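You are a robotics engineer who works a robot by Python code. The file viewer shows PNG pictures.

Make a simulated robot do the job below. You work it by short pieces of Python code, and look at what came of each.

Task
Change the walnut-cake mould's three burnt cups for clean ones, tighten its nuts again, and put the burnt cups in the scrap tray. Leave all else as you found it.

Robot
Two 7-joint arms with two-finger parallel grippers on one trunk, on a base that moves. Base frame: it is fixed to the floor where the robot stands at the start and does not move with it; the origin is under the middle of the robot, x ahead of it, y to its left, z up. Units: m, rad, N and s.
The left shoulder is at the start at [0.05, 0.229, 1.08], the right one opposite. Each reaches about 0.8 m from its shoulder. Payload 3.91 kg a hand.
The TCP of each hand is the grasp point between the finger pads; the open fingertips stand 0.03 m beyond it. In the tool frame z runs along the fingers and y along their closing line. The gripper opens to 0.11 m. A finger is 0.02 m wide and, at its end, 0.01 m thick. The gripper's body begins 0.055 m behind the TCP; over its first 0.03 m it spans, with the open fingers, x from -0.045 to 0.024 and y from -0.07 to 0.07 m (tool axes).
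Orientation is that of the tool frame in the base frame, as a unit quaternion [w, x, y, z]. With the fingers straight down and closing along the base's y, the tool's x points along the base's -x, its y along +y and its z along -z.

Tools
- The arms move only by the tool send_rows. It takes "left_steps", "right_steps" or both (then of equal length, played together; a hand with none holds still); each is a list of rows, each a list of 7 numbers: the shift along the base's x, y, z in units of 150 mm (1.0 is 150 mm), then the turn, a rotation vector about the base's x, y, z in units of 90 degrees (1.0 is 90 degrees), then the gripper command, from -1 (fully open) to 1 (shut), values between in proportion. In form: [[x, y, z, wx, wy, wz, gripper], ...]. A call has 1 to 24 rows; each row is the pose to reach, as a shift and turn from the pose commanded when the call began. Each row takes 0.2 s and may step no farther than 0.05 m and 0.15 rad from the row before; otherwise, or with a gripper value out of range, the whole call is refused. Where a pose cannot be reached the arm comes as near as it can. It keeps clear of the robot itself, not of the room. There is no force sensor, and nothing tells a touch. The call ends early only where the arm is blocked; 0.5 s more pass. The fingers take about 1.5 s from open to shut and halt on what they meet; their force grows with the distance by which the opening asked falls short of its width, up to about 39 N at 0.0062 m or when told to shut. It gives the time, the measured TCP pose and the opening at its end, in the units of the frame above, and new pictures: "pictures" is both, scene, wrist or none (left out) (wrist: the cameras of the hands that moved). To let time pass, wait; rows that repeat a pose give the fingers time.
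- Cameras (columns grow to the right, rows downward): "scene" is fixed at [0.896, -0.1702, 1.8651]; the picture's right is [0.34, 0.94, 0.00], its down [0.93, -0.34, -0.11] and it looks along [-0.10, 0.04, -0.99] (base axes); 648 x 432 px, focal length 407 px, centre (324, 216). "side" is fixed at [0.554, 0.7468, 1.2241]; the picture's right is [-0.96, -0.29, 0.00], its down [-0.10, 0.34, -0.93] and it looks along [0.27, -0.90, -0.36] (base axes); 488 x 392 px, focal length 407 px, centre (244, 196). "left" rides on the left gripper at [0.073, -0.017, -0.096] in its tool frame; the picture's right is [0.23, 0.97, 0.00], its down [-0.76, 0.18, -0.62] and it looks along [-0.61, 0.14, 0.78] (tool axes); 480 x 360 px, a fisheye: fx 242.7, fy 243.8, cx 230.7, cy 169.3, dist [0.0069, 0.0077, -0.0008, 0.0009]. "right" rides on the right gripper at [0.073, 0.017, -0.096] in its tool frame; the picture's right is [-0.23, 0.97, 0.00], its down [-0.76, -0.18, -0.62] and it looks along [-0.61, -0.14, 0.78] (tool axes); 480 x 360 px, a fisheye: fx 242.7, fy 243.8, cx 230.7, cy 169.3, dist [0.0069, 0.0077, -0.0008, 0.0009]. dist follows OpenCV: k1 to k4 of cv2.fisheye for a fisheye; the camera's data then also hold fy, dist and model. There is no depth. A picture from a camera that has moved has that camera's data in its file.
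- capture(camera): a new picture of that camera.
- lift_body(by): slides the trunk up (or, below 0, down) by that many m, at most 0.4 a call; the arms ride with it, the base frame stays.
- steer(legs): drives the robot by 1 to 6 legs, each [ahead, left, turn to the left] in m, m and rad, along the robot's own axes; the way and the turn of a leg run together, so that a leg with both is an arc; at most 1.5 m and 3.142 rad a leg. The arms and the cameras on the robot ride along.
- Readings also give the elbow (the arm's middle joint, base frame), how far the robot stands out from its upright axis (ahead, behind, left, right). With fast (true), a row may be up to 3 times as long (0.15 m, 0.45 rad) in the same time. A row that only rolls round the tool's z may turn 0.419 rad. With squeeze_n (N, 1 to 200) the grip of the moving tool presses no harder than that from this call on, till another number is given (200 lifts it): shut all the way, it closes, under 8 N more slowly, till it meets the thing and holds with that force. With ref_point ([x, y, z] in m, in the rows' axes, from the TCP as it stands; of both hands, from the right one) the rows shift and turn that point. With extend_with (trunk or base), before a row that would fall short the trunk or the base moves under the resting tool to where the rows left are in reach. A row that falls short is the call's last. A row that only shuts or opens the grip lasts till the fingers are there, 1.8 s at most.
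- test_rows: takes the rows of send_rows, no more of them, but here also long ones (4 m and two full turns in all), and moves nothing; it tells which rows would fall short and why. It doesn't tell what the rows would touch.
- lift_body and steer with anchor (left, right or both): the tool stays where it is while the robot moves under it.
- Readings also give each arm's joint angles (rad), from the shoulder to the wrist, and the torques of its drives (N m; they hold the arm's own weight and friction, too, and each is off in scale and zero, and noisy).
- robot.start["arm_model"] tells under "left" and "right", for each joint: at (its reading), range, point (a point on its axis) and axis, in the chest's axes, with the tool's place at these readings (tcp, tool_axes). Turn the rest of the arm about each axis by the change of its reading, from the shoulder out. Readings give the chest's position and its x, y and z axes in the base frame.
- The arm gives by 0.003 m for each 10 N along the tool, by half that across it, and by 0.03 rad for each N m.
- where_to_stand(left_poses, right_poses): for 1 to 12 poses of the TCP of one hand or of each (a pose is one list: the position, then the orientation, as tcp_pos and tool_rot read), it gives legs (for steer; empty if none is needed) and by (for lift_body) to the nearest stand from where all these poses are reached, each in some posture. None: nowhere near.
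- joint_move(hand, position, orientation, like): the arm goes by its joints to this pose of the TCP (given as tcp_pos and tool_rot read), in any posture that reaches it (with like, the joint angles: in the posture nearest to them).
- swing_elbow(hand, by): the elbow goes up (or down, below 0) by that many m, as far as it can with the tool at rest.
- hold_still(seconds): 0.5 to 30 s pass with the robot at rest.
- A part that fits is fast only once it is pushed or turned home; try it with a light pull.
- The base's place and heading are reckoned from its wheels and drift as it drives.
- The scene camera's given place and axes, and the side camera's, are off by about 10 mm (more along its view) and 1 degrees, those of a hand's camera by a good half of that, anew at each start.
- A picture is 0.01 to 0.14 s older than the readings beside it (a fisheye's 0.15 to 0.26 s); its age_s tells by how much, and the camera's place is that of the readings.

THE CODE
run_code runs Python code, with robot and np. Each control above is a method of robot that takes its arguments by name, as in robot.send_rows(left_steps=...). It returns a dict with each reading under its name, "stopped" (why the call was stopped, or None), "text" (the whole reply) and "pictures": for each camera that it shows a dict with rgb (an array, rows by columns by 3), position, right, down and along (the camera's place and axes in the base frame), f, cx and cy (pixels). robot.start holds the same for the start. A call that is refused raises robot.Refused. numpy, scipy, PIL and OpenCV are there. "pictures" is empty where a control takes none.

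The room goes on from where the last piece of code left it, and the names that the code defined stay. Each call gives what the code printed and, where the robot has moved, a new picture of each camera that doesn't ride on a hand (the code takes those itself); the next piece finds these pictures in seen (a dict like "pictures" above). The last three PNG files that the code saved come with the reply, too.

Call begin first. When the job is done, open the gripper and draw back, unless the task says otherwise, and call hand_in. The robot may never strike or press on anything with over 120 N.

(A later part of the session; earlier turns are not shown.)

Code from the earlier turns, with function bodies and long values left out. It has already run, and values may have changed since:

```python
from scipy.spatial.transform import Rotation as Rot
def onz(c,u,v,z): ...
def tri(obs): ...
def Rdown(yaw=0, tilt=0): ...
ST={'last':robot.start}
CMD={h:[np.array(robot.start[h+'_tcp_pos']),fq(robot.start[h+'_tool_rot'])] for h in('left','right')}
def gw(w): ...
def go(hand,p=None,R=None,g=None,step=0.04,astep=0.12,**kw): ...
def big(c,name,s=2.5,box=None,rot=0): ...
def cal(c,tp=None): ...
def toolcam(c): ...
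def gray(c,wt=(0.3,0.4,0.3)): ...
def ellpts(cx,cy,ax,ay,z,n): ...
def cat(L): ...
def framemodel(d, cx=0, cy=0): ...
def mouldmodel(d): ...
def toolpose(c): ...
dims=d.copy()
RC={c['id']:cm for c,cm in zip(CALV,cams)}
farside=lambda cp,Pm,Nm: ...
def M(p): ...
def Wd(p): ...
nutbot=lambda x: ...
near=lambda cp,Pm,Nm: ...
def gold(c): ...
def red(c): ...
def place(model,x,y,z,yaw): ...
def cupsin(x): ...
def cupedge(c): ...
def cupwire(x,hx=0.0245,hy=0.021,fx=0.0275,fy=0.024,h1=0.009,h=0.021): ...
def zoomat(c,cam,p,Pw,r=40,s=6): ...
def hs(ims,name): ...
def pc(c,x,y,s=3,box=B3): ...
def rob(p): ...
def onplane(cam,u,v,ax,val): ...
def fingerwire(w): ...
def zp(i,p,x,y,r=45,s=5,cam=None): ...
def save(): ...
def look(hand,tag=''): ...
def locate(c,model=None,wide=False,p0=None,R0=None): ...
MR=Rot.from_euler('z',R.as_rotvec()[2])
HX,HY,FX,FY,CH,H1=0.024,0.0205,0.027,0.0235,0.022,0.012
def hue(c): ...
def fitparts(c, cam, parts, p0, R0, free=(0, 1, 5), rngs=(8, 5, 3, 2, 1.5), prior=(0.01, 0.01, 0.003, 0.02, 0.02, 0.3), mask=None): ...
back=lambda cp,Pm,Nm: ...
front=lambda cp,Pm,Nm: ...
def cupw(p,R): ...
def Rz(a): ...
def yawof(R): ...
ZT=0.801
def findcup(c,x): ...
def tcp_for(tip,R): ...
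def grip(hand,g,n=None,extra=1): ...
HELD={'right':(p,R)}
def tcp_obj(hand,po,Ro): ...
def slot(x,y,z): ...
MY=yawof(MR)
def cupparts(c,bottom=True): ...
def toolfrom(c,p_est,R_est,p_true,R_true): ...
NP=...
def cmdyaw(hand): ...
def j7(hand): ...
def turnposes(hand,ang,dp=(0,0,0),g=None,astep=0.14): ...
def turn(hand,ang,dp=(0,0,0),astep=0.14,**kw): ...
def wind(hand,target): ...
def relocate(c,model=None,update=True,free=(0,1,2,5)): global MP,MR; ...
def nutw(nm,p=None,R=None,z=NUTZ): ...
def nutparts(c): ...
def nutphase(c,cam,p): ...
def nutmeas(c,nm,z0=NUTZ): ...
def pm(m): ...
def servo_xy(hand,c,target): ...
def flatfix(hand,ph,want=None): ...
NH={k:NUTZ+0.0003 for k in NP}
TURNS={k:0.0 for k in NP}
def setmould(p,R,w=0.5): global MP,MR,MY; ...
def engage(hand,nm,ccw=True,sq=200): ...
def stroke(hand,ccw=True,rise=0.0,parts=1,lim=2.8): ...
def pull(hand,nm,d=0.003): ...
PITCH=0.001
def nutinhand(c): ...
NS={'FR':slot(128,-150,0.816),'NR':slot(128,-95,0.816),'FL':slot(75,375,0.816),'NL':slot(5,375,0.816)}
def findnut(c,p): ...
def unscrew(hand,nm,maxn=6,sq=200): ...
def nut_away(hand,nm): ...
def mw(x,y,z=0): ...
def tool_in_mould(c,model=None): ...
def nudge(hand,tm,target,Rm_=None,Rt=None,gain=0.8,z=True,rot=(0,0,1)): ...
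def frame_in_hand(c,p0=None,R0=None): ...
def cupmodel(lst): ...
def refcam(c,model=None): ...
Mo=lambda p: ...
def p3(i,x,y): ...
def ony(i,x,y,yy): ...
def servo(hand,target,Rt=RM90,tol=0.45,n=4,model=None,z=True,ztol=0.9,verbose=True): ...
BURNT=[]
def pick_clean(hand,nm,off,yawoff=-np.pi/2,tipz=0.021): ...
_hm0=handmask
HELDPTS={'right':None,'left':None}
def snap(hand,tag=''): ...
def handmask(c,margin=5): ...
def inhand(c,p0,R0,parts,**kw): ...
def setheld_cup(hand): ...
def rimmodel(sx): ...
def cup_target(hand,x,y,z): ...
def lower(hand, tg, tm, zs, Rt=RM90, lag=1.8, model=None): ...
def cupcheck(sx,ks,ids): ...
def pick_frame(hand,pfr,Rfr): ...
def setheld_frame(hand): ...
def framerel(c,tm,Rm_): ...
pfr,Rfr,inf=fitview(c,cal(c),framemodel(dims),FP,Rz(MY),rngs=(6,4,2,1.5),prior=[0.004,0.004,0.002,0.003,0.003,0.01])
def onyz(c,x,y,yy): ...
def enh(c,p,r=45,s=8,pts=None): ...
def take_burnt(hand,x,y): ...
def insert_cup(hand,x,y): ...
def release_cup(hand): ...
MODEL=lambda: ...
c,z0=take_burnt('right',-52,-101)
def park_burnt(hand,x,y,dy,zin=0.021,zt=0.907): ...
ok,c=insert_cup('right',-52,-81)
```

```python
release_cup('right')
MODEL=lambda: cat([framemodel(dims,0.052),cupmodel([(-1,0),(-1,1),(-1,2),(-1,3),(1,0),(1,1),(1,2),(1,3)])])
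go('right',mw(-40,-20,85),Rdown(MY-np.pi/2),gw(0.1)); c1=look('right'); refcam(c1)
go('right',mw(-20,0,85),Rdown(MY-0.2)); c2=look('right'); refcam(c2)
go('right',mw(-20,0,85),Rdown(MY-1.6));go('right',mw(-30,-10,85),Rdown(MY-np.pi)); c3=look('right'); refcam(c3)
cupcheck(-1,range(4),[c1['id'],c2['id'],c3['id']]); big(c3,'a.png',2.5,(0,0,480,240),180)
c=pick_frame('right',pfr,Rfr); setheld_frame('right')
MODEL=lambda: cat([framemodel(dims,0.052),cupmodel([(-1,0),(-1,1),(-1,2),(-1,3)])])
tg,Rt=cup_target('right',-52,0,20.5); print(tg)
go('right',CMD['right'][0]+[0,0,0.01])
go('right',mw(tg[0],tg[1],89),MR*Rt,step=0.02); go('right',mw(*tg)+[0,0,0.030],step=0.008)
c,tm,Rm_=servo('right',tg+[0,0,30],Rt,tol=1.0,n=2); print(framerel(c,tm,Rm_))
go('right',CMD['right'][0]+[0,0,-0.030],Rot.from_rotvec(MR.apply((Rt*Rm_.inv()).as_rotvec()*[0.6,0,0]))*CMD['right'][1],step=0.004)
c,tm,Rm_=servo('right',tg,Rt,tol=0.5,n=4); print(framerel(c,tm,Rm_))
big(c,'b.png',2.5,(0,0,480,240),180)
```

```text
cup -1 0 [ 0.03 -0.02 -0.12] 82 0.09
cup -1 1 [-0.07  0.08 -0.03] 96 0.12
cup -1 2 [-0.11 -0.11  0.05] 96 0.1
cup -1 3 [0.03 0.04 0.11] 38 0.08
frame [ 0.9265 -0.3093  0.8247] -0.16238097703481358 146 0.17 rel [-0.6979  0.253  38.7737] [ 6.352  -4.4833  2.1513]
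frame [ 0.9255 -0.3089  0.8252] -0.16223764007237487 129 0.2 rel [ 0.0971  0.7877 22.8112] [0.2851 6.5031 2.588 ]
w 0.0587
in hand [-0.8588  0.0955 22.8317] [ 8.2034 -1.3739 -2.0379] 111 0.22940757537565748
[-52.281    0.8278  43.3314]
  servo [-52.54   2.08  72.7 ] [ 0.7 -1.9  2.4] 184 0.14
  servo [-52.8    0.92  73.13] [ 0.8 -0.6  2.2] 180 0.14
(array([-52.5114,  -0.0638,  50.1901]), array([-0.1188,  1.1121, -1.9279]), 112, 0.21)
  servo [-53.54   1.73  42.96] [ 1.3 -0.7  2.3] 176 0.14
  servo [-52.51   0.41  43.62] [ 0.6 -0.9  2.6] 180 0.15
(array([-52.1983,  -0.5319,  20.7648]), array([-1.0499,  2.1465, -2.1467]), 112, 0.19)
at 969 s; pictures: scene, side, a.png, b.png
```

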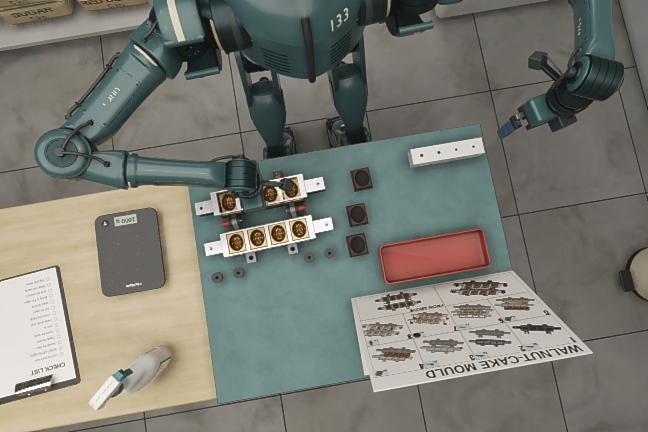

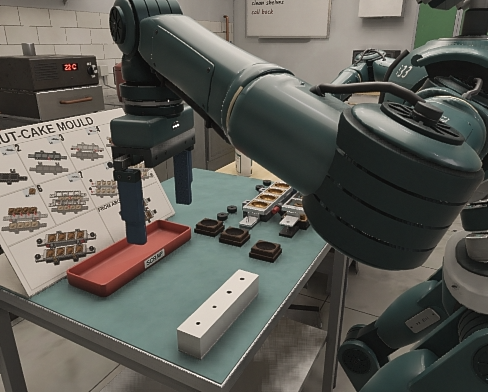

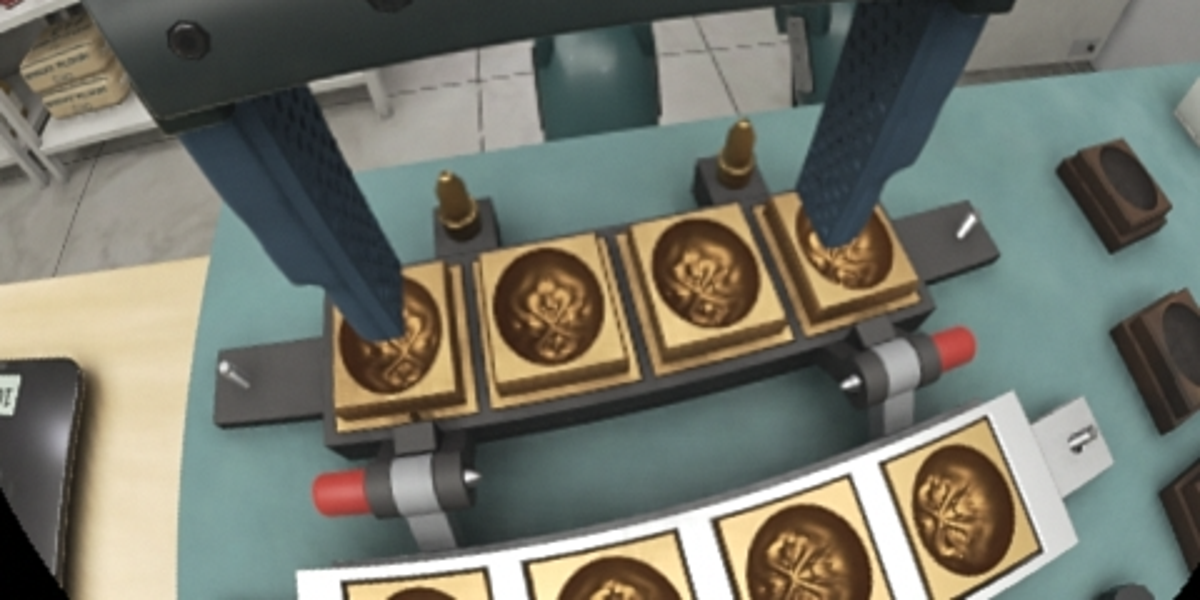

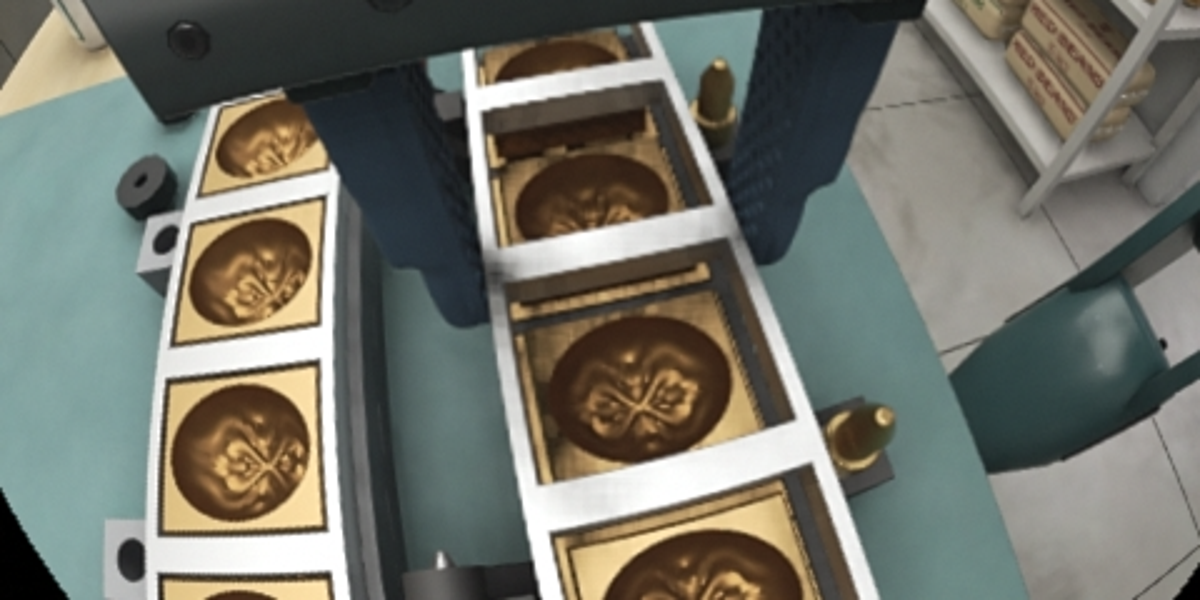

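```python
zf=HELD['right'][0][2]*1000
ok,c,tm,Rm_=lower('right',tg,tm,[zf+z for z in(18,15.5,13,10.5,8,5,2,0,-1.5)],Rt); fr_=framerel(c,tm,Rm_); print(ok,fr_)
if abs(fr_[0][2])<0.8:
    go('right',CMD['right'][0]+[0,0,0.0015]); grip('right',gw(0.074)); HELDPTS['right']=None
    go('right',CMD['right'][0]+[0,0,0.045],step=0.008)
    MODEL=lambda: mouldmodel(dims)
    go('right',mw(10,0,120),Rdown(MY),gw(0.11)); c=look('right'); tm,Rm_,p,R,inf=tool_in_mould(c); print(p,R.as_rotvec(),inf['N'],inf['med']); setmould(p,R,0.4)
big(c,'a.png',3,(0,0,480,240),180)
```

```text
z 40.8 [-52.34   1.42  40.62] [ 2.2 -1.3  2.5] [8.31, -0.09, 6.45, 0.22, -0.09, -0.07, -0.02] 174
  z 38.3 [-52.45   0.22  38.01] [ 1.1 -1.1  2.3] [8.21, -0.48, 6.45, 0.28, -0.08, -0.06, -0.04] 173
  z 35.8 [-51.98   1.12  35.59] [ 1.9 -0.6  2.4] [8.17, -0.65, 6.37, 0.37, -0.08, -0.07, -0.02] 173
  z 33.3 [-51.89   1.06  32.72] [ 1.3 -0.6  2.2] [8.4, -0.18, 6.5, 0.37, -0.07, -0.07, -0.04] 177
  z 30.8 [-51.88   0.9   30.51] [ 0.6 -1.1  2.1] [8.26, -0.79, 6.43, 0.41, -0.09, -0.07, -0.01] 174
  z 27.8 [-51.85   0.98  27.37] [ 1.8 -1.3  2.5] [8.38, 0.16, 6.38, 0.52, -0.08, -0.07, -0.02] 162
  z 24.8 [-52.78   0.51  25.18] [ 0.6 -1.5  2.6] [8.14, -0.8, 6.31, 0.56, -0.01, -0.1, -0.01] 161
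  z 22.8 [-52.57   0.54  22.61] [ 1.3 -0.7  2.7] [8.06, -0.07, 6.17, 0.69, -0.07, -0.09, -0.01] 160
  z 21.3 [-52.58   0.53  22.59] [ 1.4 -0.7  2.6] [7.4, -0.27, 5.44, 0.17, -0.04, -0.15, -0.07] 161
True (array([-52.28  ,  -0.3717,  -0.3024]), array([-1.1706,  2.0756, -2.1103]), 112, 0.16)
[ 0.7295 -0.2791  0.8329] [ 0.0004 -0.0033 -0.1608] 306 0.14214435066008035
at 986 s; pictures: scene, side, a.png
```

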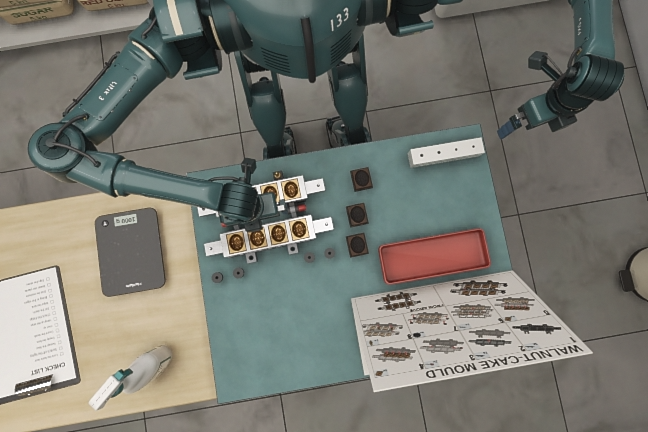

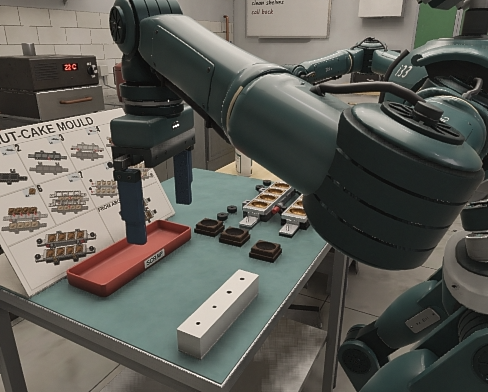

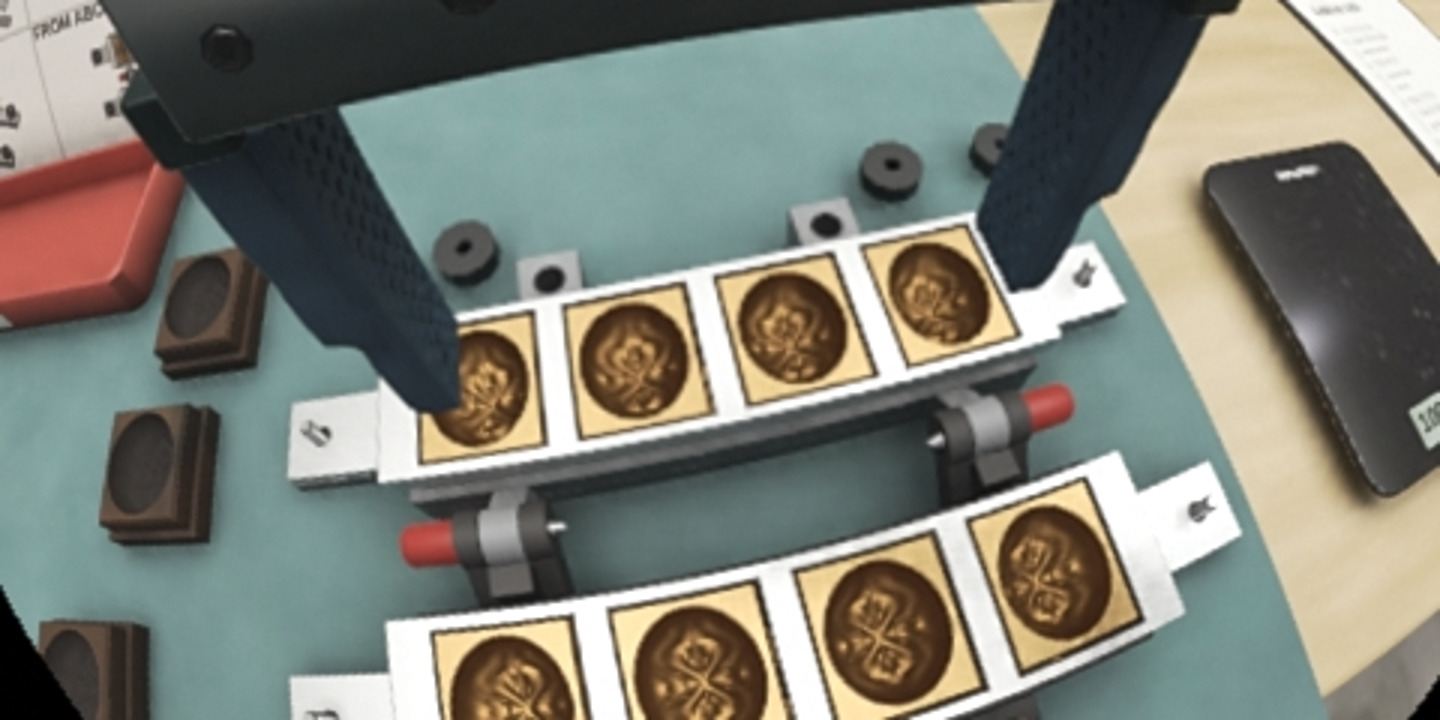

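```python
def pick_nut(hand,nm):
    q=NS[nm]; go(hand,[q[0],q[1],0.89],Rdown(MY),gw(0.04)); go(hand,[q[0],q[1],0.857],step=0.012); c=look(hand)
    q,inf=findnut(c,q); tp,_=toolpose(c); d=q-tp; print('nut',q,inf['N'],inf['med'],d[:2]*1000); assert np.abs(d[:2]).max()<0.005
    go(hand,CMD[hand][0]+[d[0],d[1],0]); p_=CMD[hand][0].copy(); p_[2]=0.815+0.0198; go(hand,p_,step=0.005)
    c=look(hand); q,inf=findnut(c,q); tp,_=toolpose(c); d=q-tp; print('at',d*1000)
    if abs(d[0])>0.0015: go(hand,CMD[hand][0]+[d[0]*0.8,d[1]*0.8,0])
    w=grip(hand,1,200); go(hand,CMD[hand][0]+[0,0,0.008],step=0.004); go(hand,[p_[0],p_[1],0.895],step=0.015); c=look(hand)
    q,inf=nutinhand(c); print('in hand',q*1000,inf['N'],inf['med'],w); assert 0.024<w<0.029
    HELD[hand]=(q,Rot.from_euler('x',np.pi)); HELDPTS[hand]=[np.vstack([ellpts(q[0],q[1],0.0145,0.0145,q[2]+z,16)[0] for z in(0,0.012)])]
    return c
def nutinhand(c):
    q,_,inf=fitparts(c,toolcam(c),nutparts(c),np.array([0,0,0.0195]),Rot.from_euler('x',np.pi),free=(0,1,2),rngs=(5,3,2,1.5),prior=(0.002,0.0003,0.0007,1,1,1),mask=_hm0(c,3)); return q,inf
def over_stud(hand,nm):
    x,y=NP[nm]*1000; q=HELD[hand][0]
    go(hand,mw(x,y,62),step=0.03); wind(hand,-2.6)
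    Rt=MR.inv()*CMD[hand][1]; tg=np.array([x,y,9.5])-Rt.apply(q)*1000
    go(hand,mw(*tg)+[0,0,0.022],step=0.01)
    c,tm,Rm_=servo(hand,tg+[0,0,22],Rt,tol=0.8,n=2); _,_,p,R,inf=tool_in_mould(c)
    s=nutw(nm,p,R,-0.0084); im1=zoomat(c,cal(c),s,ellpts(s[0],s[1],0.0022,0.0022,s[2],8)[0],40,7)
    go(hand,CMD[hand][0]+[0,0,-0.022],step=0.004)
    c,tm,Rm_=servo(hand,tg,Rt,tol=0.45,n=5); _,_,p,R,inf=tool_in_mould(c)
    s=nutw(nm,p,R,-0.0084); im2=zoomat(c,cal(c),s,ellpts(s[0],s[1],0.0022,0.0022,s[2],8)[0],40,7); hs([im1,im2],'a.png')
    print('nut over stud',(Rm_.apply(q)+tm)*1000)
    return tg,Rt,tm,c
c=pick_nut('right','FR'); tg,Rt,tm,c=over_stud('right','FR')
```

```text
nut [ 0.8317 -0.446   0.815 ] 40 0.15 [ 1.2577 -0.2464]
at [  0.266   -0.9353 -19.5857]
in hand [-0.4198  0.1153 19.5656] 27 0.25 0.0264
  servo [  50.42 -151.03   49.61] [0.9 2.  1.2] 171 0.1
  servo [  51.22 -152.2    50.9 ] [0.7 3.  1.4] 170 0.13
  servo [  51.44 -152.17   30.03] [2.7 2.4 1.8] 139 0.16
  servo [  51.44 -152.16   29.73] [2.7 2.2 1.9] 139 0.12
nut over stud [  51.8842 -152.0373   10.1631]
at 1001 s; pictures: scene, side, a.png
```

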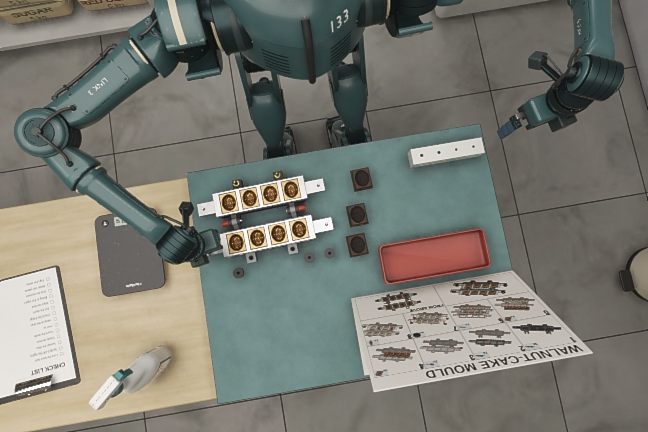

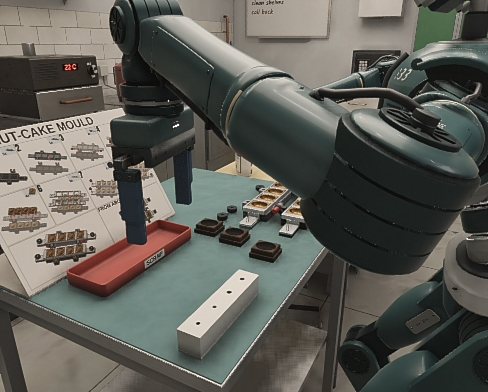

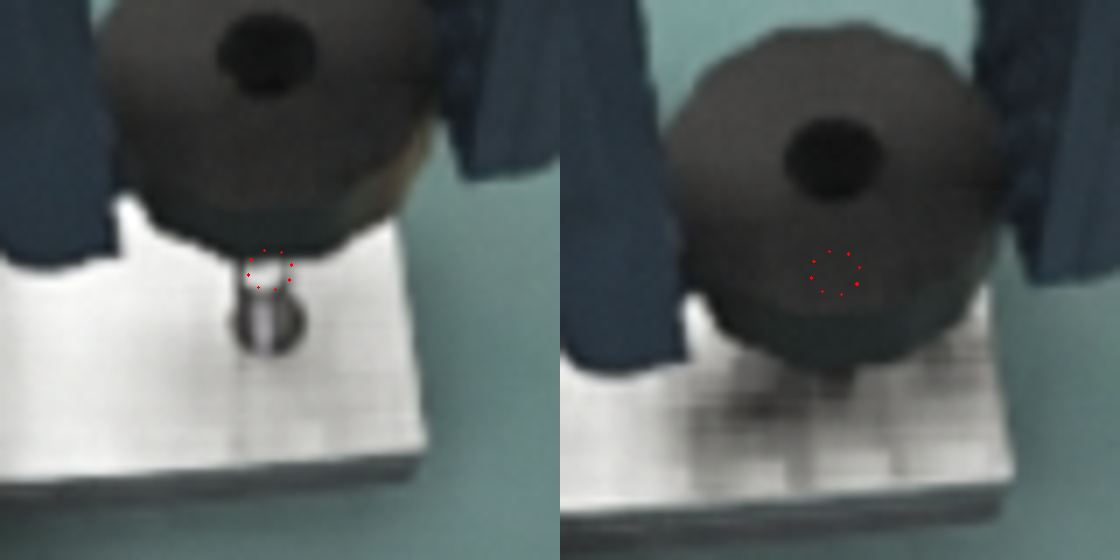

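```python
def seat_nut(hand,nm,tg,Rt,tm):
    zf=HELD[hand][0][2]*1000
    ok,c,tm,Rm_=lower(hand,tg,tm,[zf+z for z in(6.5,4,1.5,-1,-3,-4.5)],Rt)
    h=(Rm_.apply(nutinhand(c)[0])+tm)*1000; print('nut at',h); return h,c
h,c=seat_nut('right','FR',tg,Rt,tm); ims=[zoomat(c,cal(c),nutw('FR',z=h[2]/1000),nutw('FR')[None],40,5)]
HELDPTS['right']=None
if h[2]<-1.0:
    TURNS['FR']=0; a,tq=stroke('right',False,PITCH,4); TURNS['FR']-=a; print(a,tq)
    c=look('right'); m=nutmeas(c,'FR',-0.003); pm(m); print(ST['last']['right_joint torques']); ims.append(zoomat(c,cal(c),m['n'],m['n'][None],40,5))
    go('right',CMD['right'][0]+[0,0,0.002])
    c,m,p0=pull('right','FR',0.003); ims.append(zoomat(c,cal(c),m['n'],m['n'][None],40,5)); go('right',p0)
hs(ims,'a.png')
```

```text
z 26.1 [  51.16 -151.95   25.99] [1.5 1.8 1.9] [8.53, -1.12, 7.01, -0.61, -0.06, -0.04, -0.02] 132
  z 23.6 [  51.28 -152.01   23.79] [1.8 2.  1. ] [8.54, -0.67, 7.05, -0.56, -0.05, -0.05, -0.02] 128
  z 21.1 [  51.33 -151.94   20.5 ] [1.6 2.8 1.4] [8.44, -0.36, 6.92, -0.64, -0.07, -0.04, -0.02] 127
  z 18.6 [  51.36 -151.67   17.14] [-0.   1.9  0.1] [9.1, -0.41, 7.61, -1.4, -0.34, 0.01, -0.02] 123
  z 16.6 [  51.35 -151.62   17.09] [0.6 2.4 0.1] [7.97, -0.08, 6.22, -0.58, -0.09, -0.16, -0.01] 123
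  z 15.1 [  51.35 -151.67   17.12] [-0.2  2.8 -0.3] [7.21, 0.09, 5.45, -1.17, -0.31, 0.02, -0.04] 123
nut at [  51.7852 -151.5379   -2.4236]
-5.401999999999999 [(0.05, 0.0264), (0.04, 0.0262), (0.05, 0.0262), (0.08, 0.0262)]
mould [ 0.7297 -0.2794  0.8327] -0.16 97 0.16 | nut [ 0.7568 -0.4378  0.8301] h -2.62 26 0.43 crest -3.6 deg amp 0.19
[6.57, 1.37, 5.37, -0.06, -0.07, -0.25, 0.02]
mould [ 0.7297 -0.2795  0.8327] -0.1601 98 0.15 | nut [ 0.7568 -0.4378  0.8302] h -2.54 26 0.44 crest -4.1 deg amp 0.19
pull: rose 0.0 mm, torque +2.3
at 1021 s; pictures: scene, side, a.png
```

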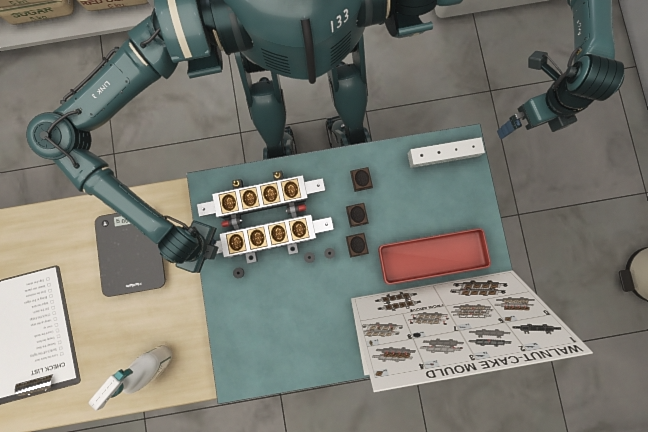

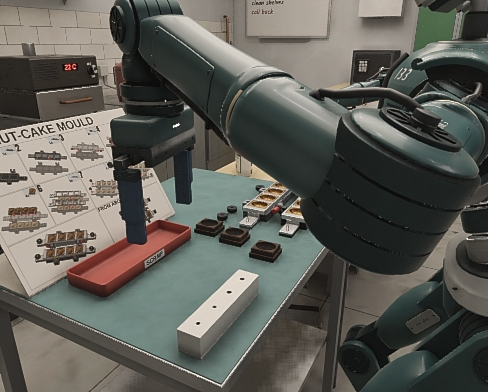

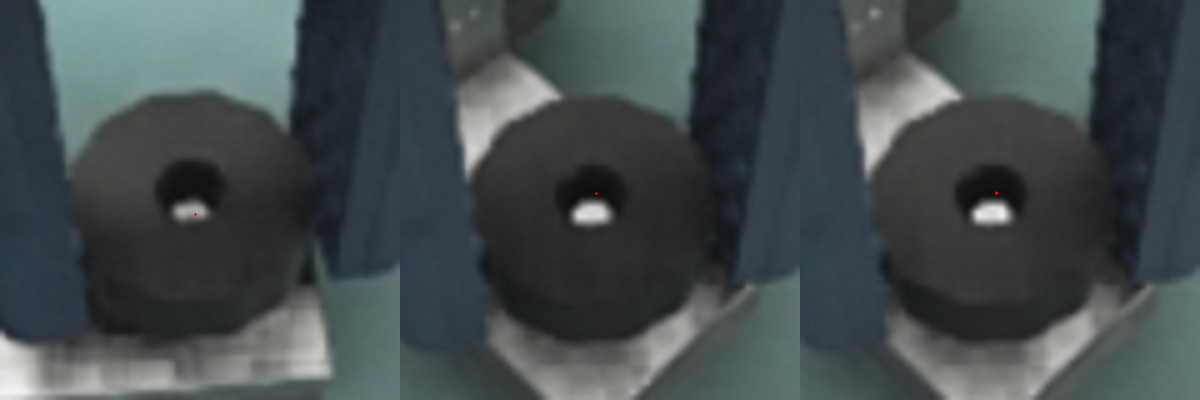

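```python
def screw(hand,nm,upto=3.35,sq=200):
    while TURNS[nm]<upto*2*np.pi-0.3:
        c,m=engage(hand,nm,False,sq); h0=m['h']; go(hand,CMD[hand][0]-[0,0,0.0005])
        a,tq=stroke(hand,False,PITCH,4); TURNS[nm]-=a; print(nm,'turns %.2f'%(TURNS[nm]/2/np.pi),tq)
        assert not ST['last']['stopped']
        NH[nm]=h0+PITCH*a/2/np.pi
        grip(hand,gw(0.038))
def finish(hand,nm,tmax=0.45,sq=200,st=0.12):
    c,m=engage(hand,nm,False,sq); log=[]; done=False
    while j7(hand)<2.75:
        r=turn(hand,-st,(0,0,-PITCH*st/2/np.pi),astep=0.06); TURNS[nm]+=st; t=r[hand+'_joint torques'][6]; log.append((round(TURNS[nm]/2/np.pi,2),t,r[hand+'_width']))
        if t>tmax or r['stopped']: done=True; break
        if t>0.28: st=0.03
    print(log); c=look(hand); m=nutmeas(c,nm,-0.0066); pm(m); print(ST['last'][hand+'_joint torques'],j7(hand))
    return done,c,m
grip('right',gw(0.038)); NH['FR']=-0.003
screw('right','FR')
done,c,m=finish('right','FR'); print(done); zoomat(c,cal(c),m['n'],m['n'][None],50,6).save('a.png')
```

```text
mould [ 0.7306 -0.2782  0.8335] -0.1622 131 0.09 | nut [ 0.7574 -0.4363  0.8299] h -3.56 42 0.19 crest -5.2 deg amp 0.22
grip 0.0267
FR turns 1.68 [(0.06, 0.0266), (0.07, 0.0266), (0.05, 0.0266), (0.06, 0.0266)]
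mould [ 0.7292 -0.2782  0.8324] -0.1618 125 0.11 | nut [ 0.7561 -0.4362  0.828 ] h -4.46 42 0.17 crest -0.8 deg amp 0.16
grip 0.025
FR turns 2.52 [(0.02, 0.025), (0.06, 0.025), (0.05, 0.025), (0.02, 0.025)]
mould [ 0.7295 -0.2775  0.8326] -0.1628 126 0.11 | nut [ 0.7562 -0.4354  0.8274] h -5.24 42 0.18 crest -3.0 deg amp 0.18
grip 0.0267
FR turns 3.36 [(0.06, 0.0267), (0.03, 0.0267), (0.05, 0.0267), (0.06, 0.0267)]
mould [ 0.7302 -0.2777  0.8327] -0.1617 125 0.13 | nut [ 0.757  -0.4357  0.8265] h -6.17 42 0.19 crest -3.0 deg amp 0.22
grip 0.0266
[(3.37, 0.02, 0.0266), (3.39, 0.06, 0.0266), (3.41, 0.02, 0.0266), (3.43, 0.04, 0.0266), (3.45, 0.03, 0.0266), (3.47, 0.06, 0.0266), (3.49, 0.07, 0.0266), (3.51, 0.05, 0.0266), (3.53, 0.04, 0.0266), (3.55, 0.03, 0.0266), (3.57, 0.05, 0.0266), (3.58, 0.03, 0.0266), (3.6, 0.07, 0.0266), (3.62, 0.07, 0.0266), (3.64, 0.04, 0.0266), (3.66, 0.06, 0.0266), (3.68, 0.04, 0.0266), (3.7, 0.06, 0.0266), (3.72, 0.06, 0.0266), (3.74, 0.01, 0.0263), (3.76, 0.06, 0.0263), (3.78, 0.04, 0.0263), (3.79, 0.03, 0.0263), (3.81, 0.05, 0.0263), (3.83, 0.03, 0.0263), (3.85, 0.06, 0.0263), (3.87, 0.02, 0.0263), (3.89, 0.08, 0.0263), (3.91, 0.08, 0.0263), (3.93, 0.12, 0.0263), (3.95, 0.12, 0.0263), (3.97, 0.06, 0.0263), (3.99, 0.16, 0.0256), (4.0, 0.15, 0.0255), (4.02, 0.16, 0.0255), (4.04, 0.16, 0.0255), (4.06, 0.22, 0.0255), (4.08, 0.23, 0.0255), (4.1, 0.19, 0.0255), (4.12, 0.26, 0.0255), (4.14, 0.26, 0.0255), (4.16, 0.28, 0.0255), (4.18, 0.29, 0.0253), (4.18, 0.29, 0.0253), (4.19, 0.32, 0.0253)]
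mould [ 0.7292 -0.2785  0.8327] -0.1617 99 0.14 | nut [ 0.756  -0.4369  0.8266] h -6.16 25 0.37 crest 10.7 deg amp 0.13
[8.74, 7.77, 7.87, 0.2, -0.46, 0.28, 0.14] 2.765
False
at 1116 s; pictures: scene, side, a.png
```

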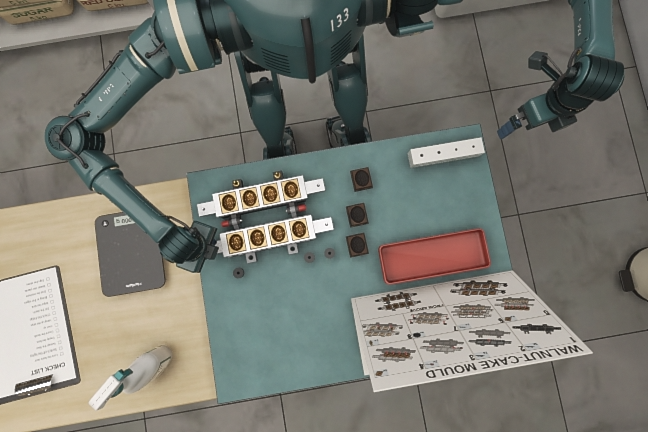

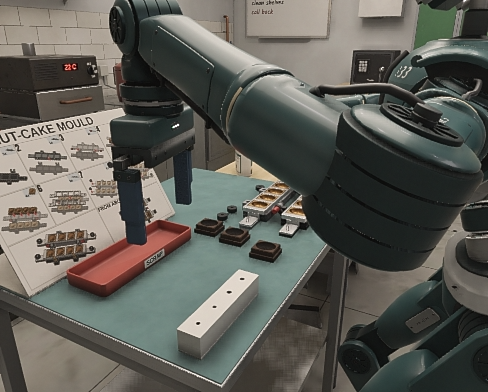

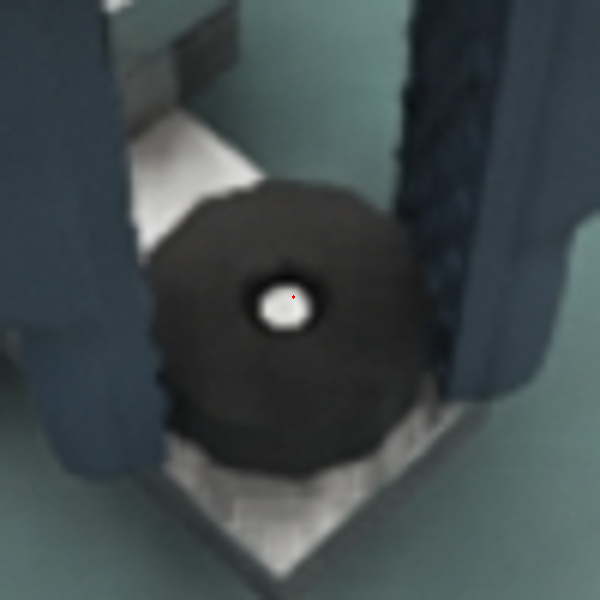

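```python
grip('right',gw(0.038)); NH['FR']=-0.0066
def snug(hand,nm,tmax=0.5,st=0.06,nmax=30):
    c,m=engage(hand,nm,False,200); log=[]; y0=yawof(m['R']); ph0=m['ph']; tot=0
    for k in range(nmax):
        r=turn(hand,-st,astep=0.03); tot+=st; t=r[hand+'_joint torques'][6]; c=look(hand); m=nutmeas(c,nm,-0.0066)
        dph=(m['ph']-ph0+np.pi/12)%(np.pi/6)-np.pi/12; ph0=m['ph']
        print('%.2f tq %.2f %.2f w %.4f dcrest %.1f myaw %.4f h %.1f'%(tot,t,ST['last'][hand+'_joint torques'][6],r[hand+'_width'],np.degrees(dph),yawof(m['R']),m['h']*1000),ST['last'][hand+'_joint torques'][:2])
        TURNS[nm]+=st
        if t>tmax or r['stopped'] or abs(yawof(m['R'])-y0)>0.015: break
    return c,m
c,m=snug('right','FR',nmax=16); zoomat(c,cal(c),m['n'],m['n'][None],50,6).save('a.png')
```

```text
mould [ 0.7306 -0.2791  0.8322] -0.1651 125 0.11 | nut [ 0.7569 -0.4371  0.8255] h -6.69 42 0.23 crest 10.3 deg amp 0.23
grip 0.0255
0.06 tq 0.23 0.17 w 0.0255 dcrest -3.5 myaw -0.1670 h -6.8 [8.16, 2.65]
0.12 tq 0.37 0.19 w 0.0255 dcrest -4.0 myaw -0.1673 h -6.8 [7.84, 2.79]
0.18 tq 0.35 0.19 w 0.0255 dcrest -2.5 myaw -0.1674 h -6.9 [7.8, 3.45]
0.24 tq 0.19 0.08 w 0.0255 dcrest -3.3 myaw -0.1650 h -6.9 [8.89, 4.15]
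0.30 tq 0.38 0.17 w 0.0255 dcrest -3.4 myaw -0.1667 h -7.1 [9.72, 4.73]
0.36 tq 0.36 0.20 w 0.0255 dcrest -4.0 myaw -0.1666 h -7.0 [9.96, 4.81]
0.42 tq 0.38 0.20 w 0.0255 dcrest -2.9 myaw -0.1668 h -7.1 [9.89, 3.61]
0.48 tq 0.42 0.19 w 0.0255 dcrest -4.6 myaw -0.1644 h -7.2 [9.31, 2.6]
0.54 tq 0.46 0.22 w 0.0255 dcrest -2.8 myaw -0.1652 h -7.2 [9.32, 2.57]
0.60 tq 0.48 0.24 w 0.0255 dcrest -3.9 myaw -0.1643 h -7.2 [9.23, 2.67]
0.66 tq 0.43 0.18 w 0.0255 dcrest -3.2 myaw -0.1647 h -7.2 [8.48, 4.21]
0.72 tq 0.47 0.27 w 0.0255 dcrest -3.2 myaw -0.1655 h -7.4 [8.71, 2.49]
0.78 tq 0.49 0.26 w 0.0255 dcrest -3.6 myaw -0.1657 h -7.4 [8.92, 2.41]
0.84 tq 0.48 0.25 w 0.0255 dcrest -2.9 myaw -0.1652 h -7.5 [9.06, 2.21]
0.90 tq 0.49 0.27 w 0.0255 dcrest -3.2 myaw -0.1649 h -7.6 [9.07, 2.35]
0.96 tq 0.53 0.26 w 0.0255 dcrest -3.3 myaw -0.1644 h -7.8 [9.6, 2.74]
at 1144 s; pictures: scene, side, a.png
```

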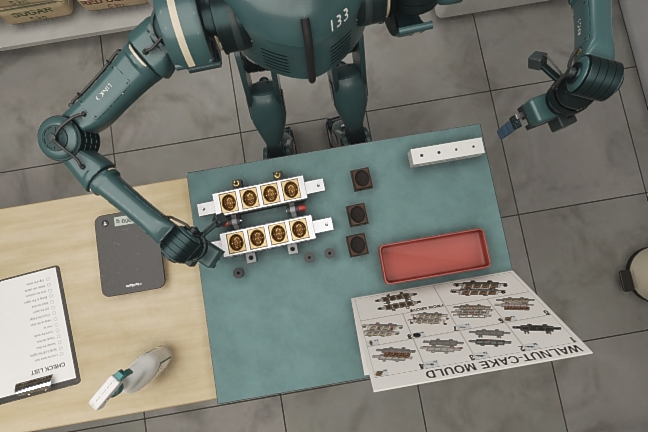

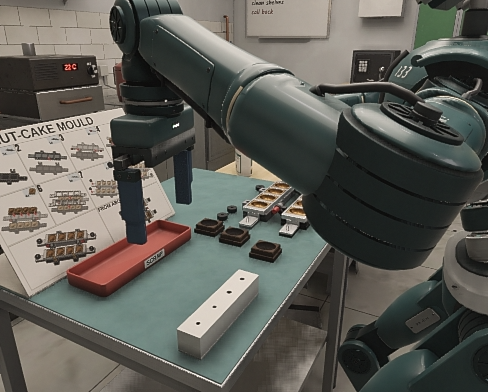

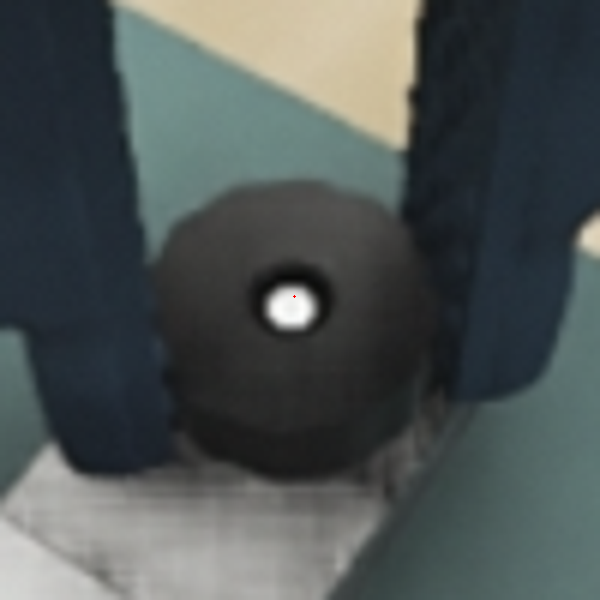

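```python
def letgo(hand):
    turn(hand,0.03); grip(hand,gw(0.038)); p=CMD[hand][0]; go(hand,[p[0],p[1],0.89],step=0.012)
letgo('right')
go('right',mw(20,-60,100),Rdown(MY-0.3),gw(0.09)); c=look('right'); tm,Rm_,p,R,inf=tool_in_mould(c); print(p,R.as_rotvec(),inf['N'],inf['med']); setmould(p,R,0.6)
big(c,'b.png',2.5,(0,0,480,240),180)
c=pick_nut('right','FL'); tg,Rt,tm,c=over_stud('right','FL')
```

```text
[ 0.7303 -0.2788  0.8332] [ 0.0003  0.0002 -0.1647] 251 0.1516442110696104
nut [ 0.8774 -0.1552  0.815 ] 40 0.2 [ 0.9519 -0.5155]
at [ -1.2579  -0.9515 -19.1378]
in hand [ 0.3506  0.0565 20.62  ] 24 0.19 0.0253
  servo [ 51.25 151.38  52.9 ] [-2.5  2.4 10.1] 108 0.08
  servo [ 52.54 152.16  51.79] [-2.4  0.9  1.7] 103 0.08
  servo [ 51.81 152.42  30.17] [-2.   2.4  0.8] 93 0.1
  servo [ 51.88 152.34  30.2 ] [-2.1  2.5  0.9] 93 0.12
nut over stud [ 51.6429 152.1799   9.582 ]
at 1165 s; pictures: scene, side, b.png, a.png
```

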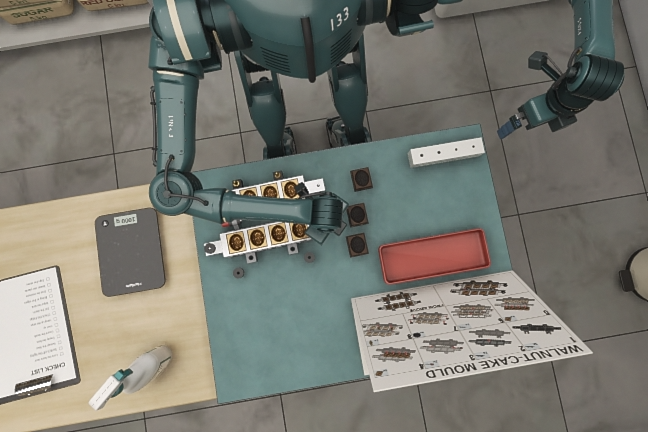

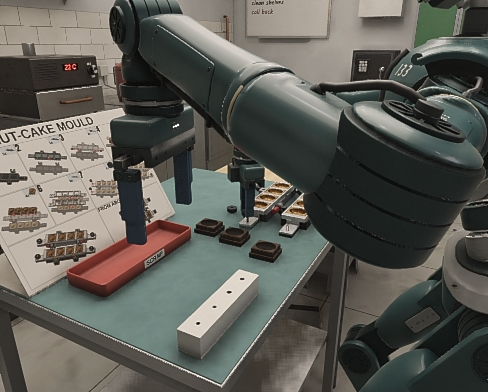

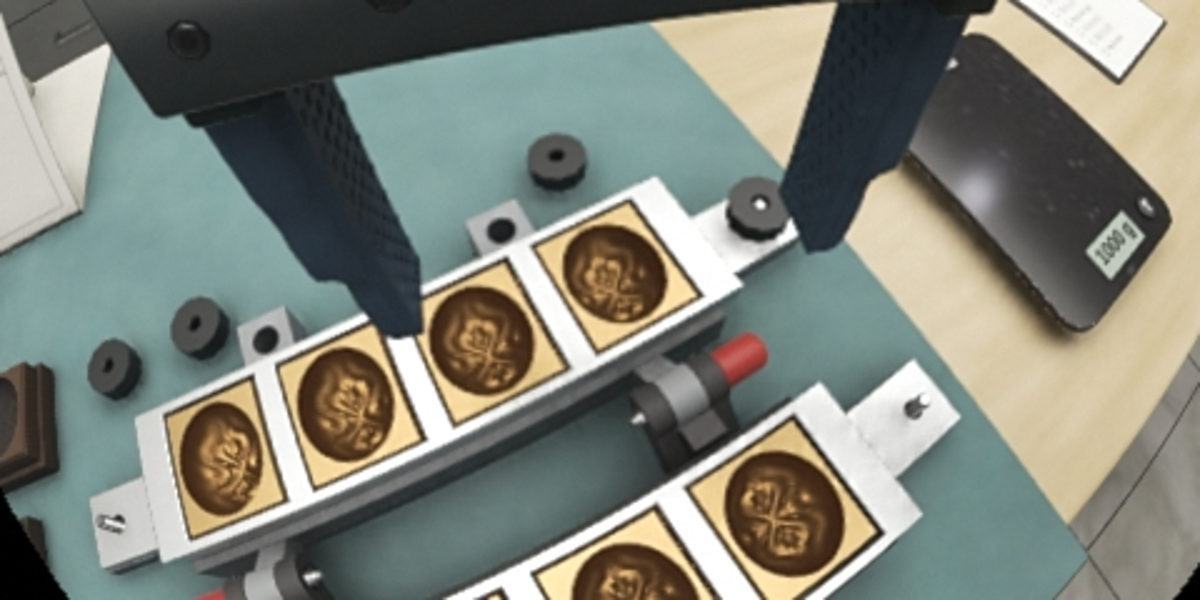

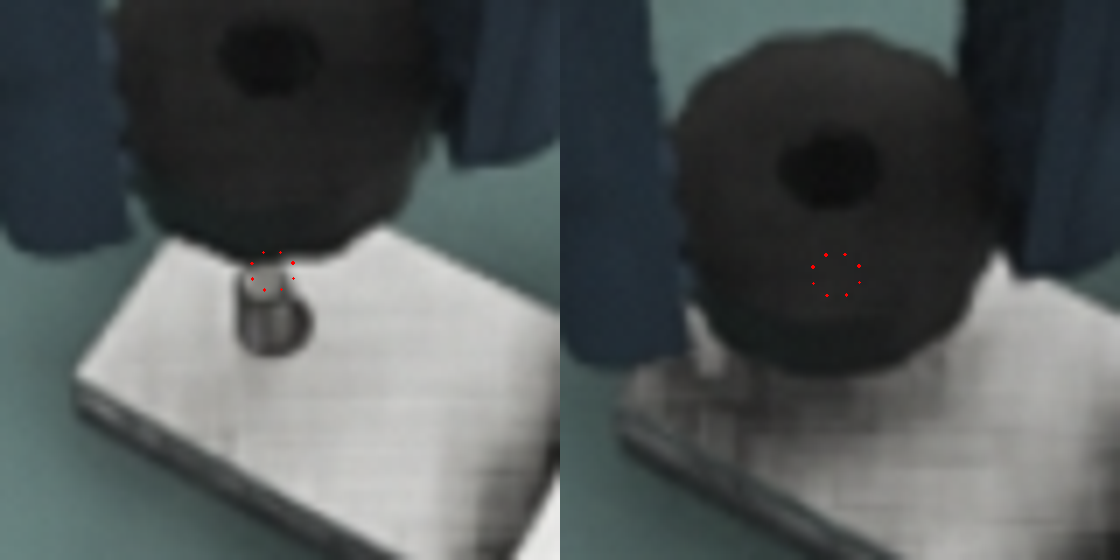

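```python
tg=tg+Rt.apply([0.2,0.65,0]); c,tm,Rm_=servo('right',tg,Rt,tol=0.45,n=3)
def start_nut(hand,nm,tg,Rt,tm):
    h,c=seat_nut(hand,nm,tg,Rt,tm); ims=[zoomat(c,cal(c),nutw(nm,z=h[2]/1000),nutw(nm)[None],40,4)]
    HELDPTS[hand]=None; ok=False
    if h[2]<-1.0:
        TURNS[nm]=0; a,tq=stroke(hand,False,PITCH,4); TURNS[nm]-=a; print(a,tq)
        c=look(hand); m=nutmeas(c,nm,-0.003); pm(m); h0=m['h']; print(ST['last'][hand+'_joint torques']); ims.append(zoomat(c,cal(c),m['n'],m['n'][None],40,4))
        go(hand,CMD[hand][0]+[0,0,0.002])
        c,m,p0=pull(hand,nm,0.003); ims.append(zoomat(c,cal(c),m['n'],m['n'][None],40,4)); go(hand,p0)
        ok=m['h']-h0<0.0008; NH[nm]=-0.0033
    hs(ims,'a.png'); return ok
def finish(hand,nm,tmax=0.43,sq=200):
    for rep in range(3):
        c,m=engage(hand,nm,False,sq); log=[]; done=False; st=0.2; y0=yawof(m['R'])
        while j7(hand)<2.7:
            r=turn(hand,-st,(0,0,-PITCH*st/2/np.pi),astep=0.05); TURNS[nm]+=st; t=r[hand+'_joint torques'][6]; log.append((round(TURNS[nm]/2/np.pi,2),t))
            if t>tmax or r['stopped']: done=True; break
            if t>0.25: st=0.1
        print(log); c=look(hand); m=nutmeas(c,nm,-0.0066); pm(m); print(ST['last'][hand+'_joint torques'],j7(hand),ST['last'][hand+'_width'])
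        if done or TURNS[nm]>4.8*2*np.pi: return done,c,m
        grip(hand,gw(0.038)); NH[nm]=-0.0066
    return done,c,m
ok=start_nut('right','FL',tg,Rt,tm); print(ok)
if ok:
    grip('right',gw(0.038)); screw('right','FL'); done,c,m=finish('right','FL'); print(done); zoomat(c,cal(c),m['n'],m['n'][None],50,6).save('b.png')
```

```text
servo [ 51.86 152.37  30.22] [-2.1  2.5  0.9] 93 0.11
  z 27.1 [ 52.84 152.25  27.54] [-1.9  1.8  0.6] [10.73, -0.17, 7.19, 1.2, -0.05, -0.04, -0.02] 91
  z 24.6 [ 51.68 152.48  25.17] [-0.9  0.9  1.2] [10.47, -0.52, 7.01, 0.81, -0.14, -0.14, -0.03] 90
  z 22.1 [ 51.7  152.6   25.19] [ 0.2 -1.9  0.2] [9.51, -0.92, 5.94, -0.23, -0.61, -0.78, -0.02] 91
nut at [ 50.9275 151.928    5.5534]
False
at 1169 s; pictures: scene, side, a.png
```

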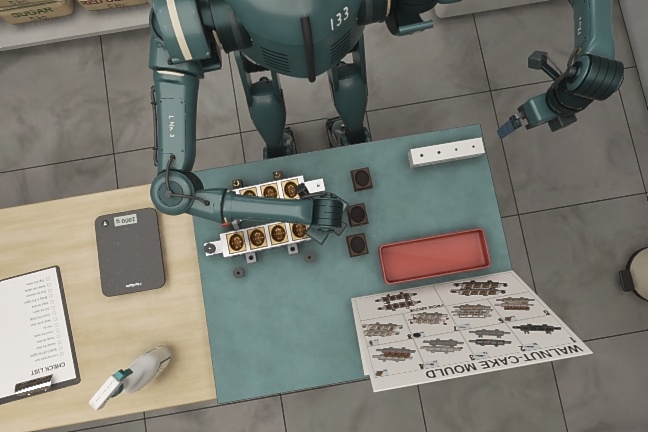

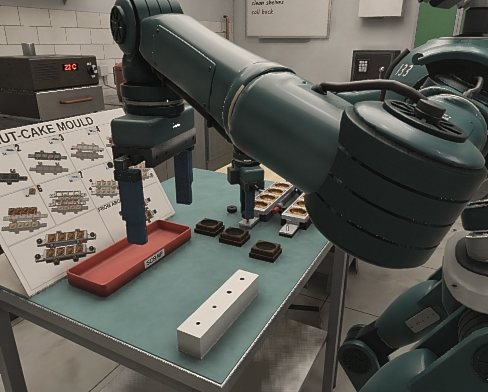

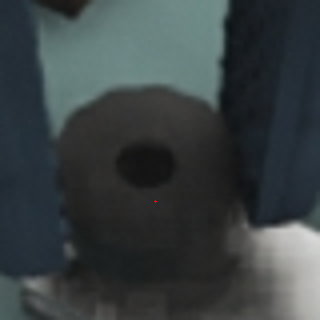

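```python
def nuthole(c,z=0.0196):
    g=gray(c); parts=nutparts(c)+[(ellpts(0,0,0.0037,0.0037,0,24),g,1,None,2)]
    q,_,inf=fitparts(c,toolcam(c),parts,np.array([0,0,z]),Rot.from_euler('x',np.pi),free=(0,1),rngs=(4,3,2,1.5),prior=(0.002,0.001,1,1,1,1),mask=_hm0(c,3))
    q2,_,i2=fitparts(c,toolcam(c),parts[2:],q,Rot.from_euler('x',np.pi),free=(0,1),rngs=(2,1.5),prior=(0.002,0.002,1,1,1,1),mask=_hm0(c,3))
    return q,q2,inf['N'],i2['N']
go('right',CMD['right'][0]+[0,0,0.012],step=0.004); go('right',CMD['right'][0]+[0,0,0.03],step=0.01)
HELDPTS['right']=[np.vstack([ellpts(0,0,0.0145,0.0145,0.0196+z,16)[0] for z in(0,0.012)])]
c1=look('right'); print(nuthole(c1)); refcam(c1)
turn('right',-1.5,astep=0.3); c2=look('right'); print(nuthole(c2)); refcam(c2)
turn('right',1.5,astep=0.3)
s=nutw('FL',z=-0.0084)
hs([zoomat(c,RC[c['id']],s,np.vstack([ellpts(s[0],s[1],0.0022,0.0022,s[2],8)[0],ellpts(s[0],s[1],0.004,0.004,s[2]-0.0136,8)[0]]),20,15) for c in(c1,c2)],'a.png')
```

```text
(array([0.0009, 0.0005, 0.0196]), array([0.001 , 0.0006, 0.0196]), 46, 24)
(array([0.0009, 0.0003, 0.0196]), array([0.001 , 0.0003, 0.0196]), 48, 24)
at 1175 s; pictures: scene, side, a.png
```

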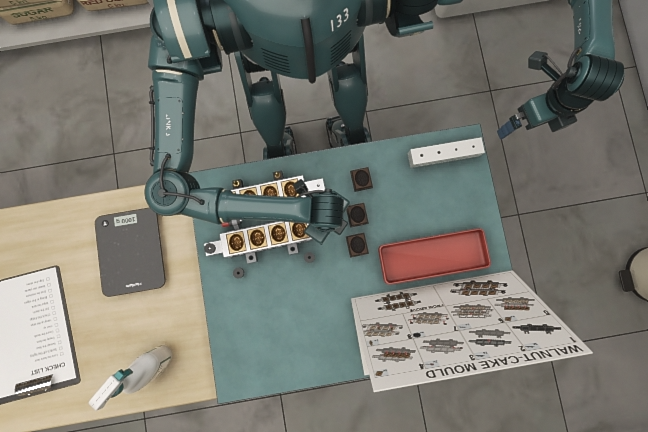

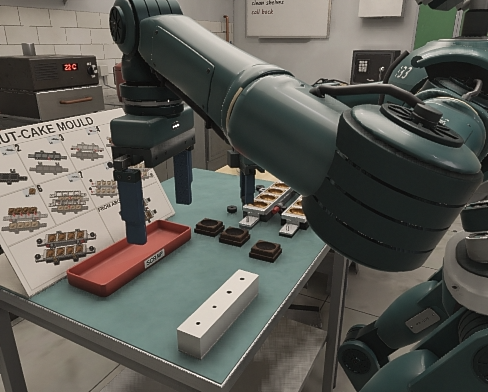

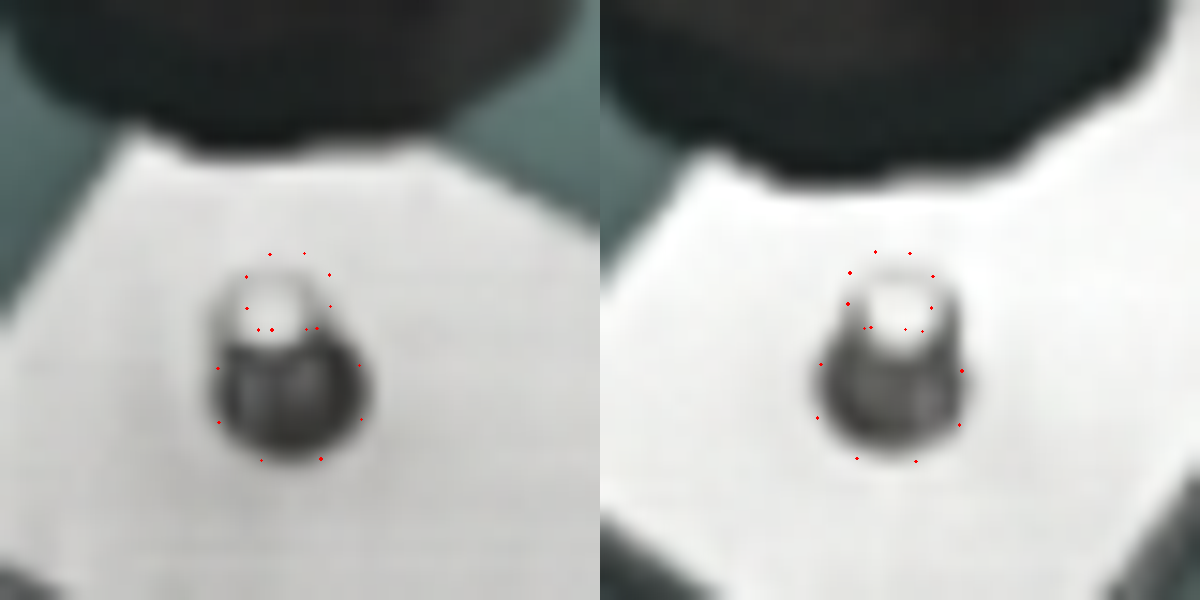

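```python
p,e=tri([zp(c1['id'],s,272,311,20,15),zp(c2['id'],s,300,315,20,15)]); print(M(p)*1000,e)
for c_,xy in((c1,(272,311)),(c2,(300,315))):
    cm,u,v=zp(c_['id'],s,*xy,20,15); print(M(onz(cm,u,v,s[2]))*1000)
stud=M(p)*1000
q=np.array([0.00095,0.0003,0.0196]); HELD['right']=(q,HELD['right'][1])
tg=np.array([stud[0],stud[1],9.5])-Rt.apply(q)*1000; print(tg)
```

```text
[ 51.1389 152.411   -9.5493] [0.0, 0.0]
[ 50.7105 152.1547  -8.4   ]
[ 50.8731 152.8182  -8.4   ]
[ 52.0324 152.8516  29.1   ]
at 1175 s; pictures: none, as the robot has not moved
```

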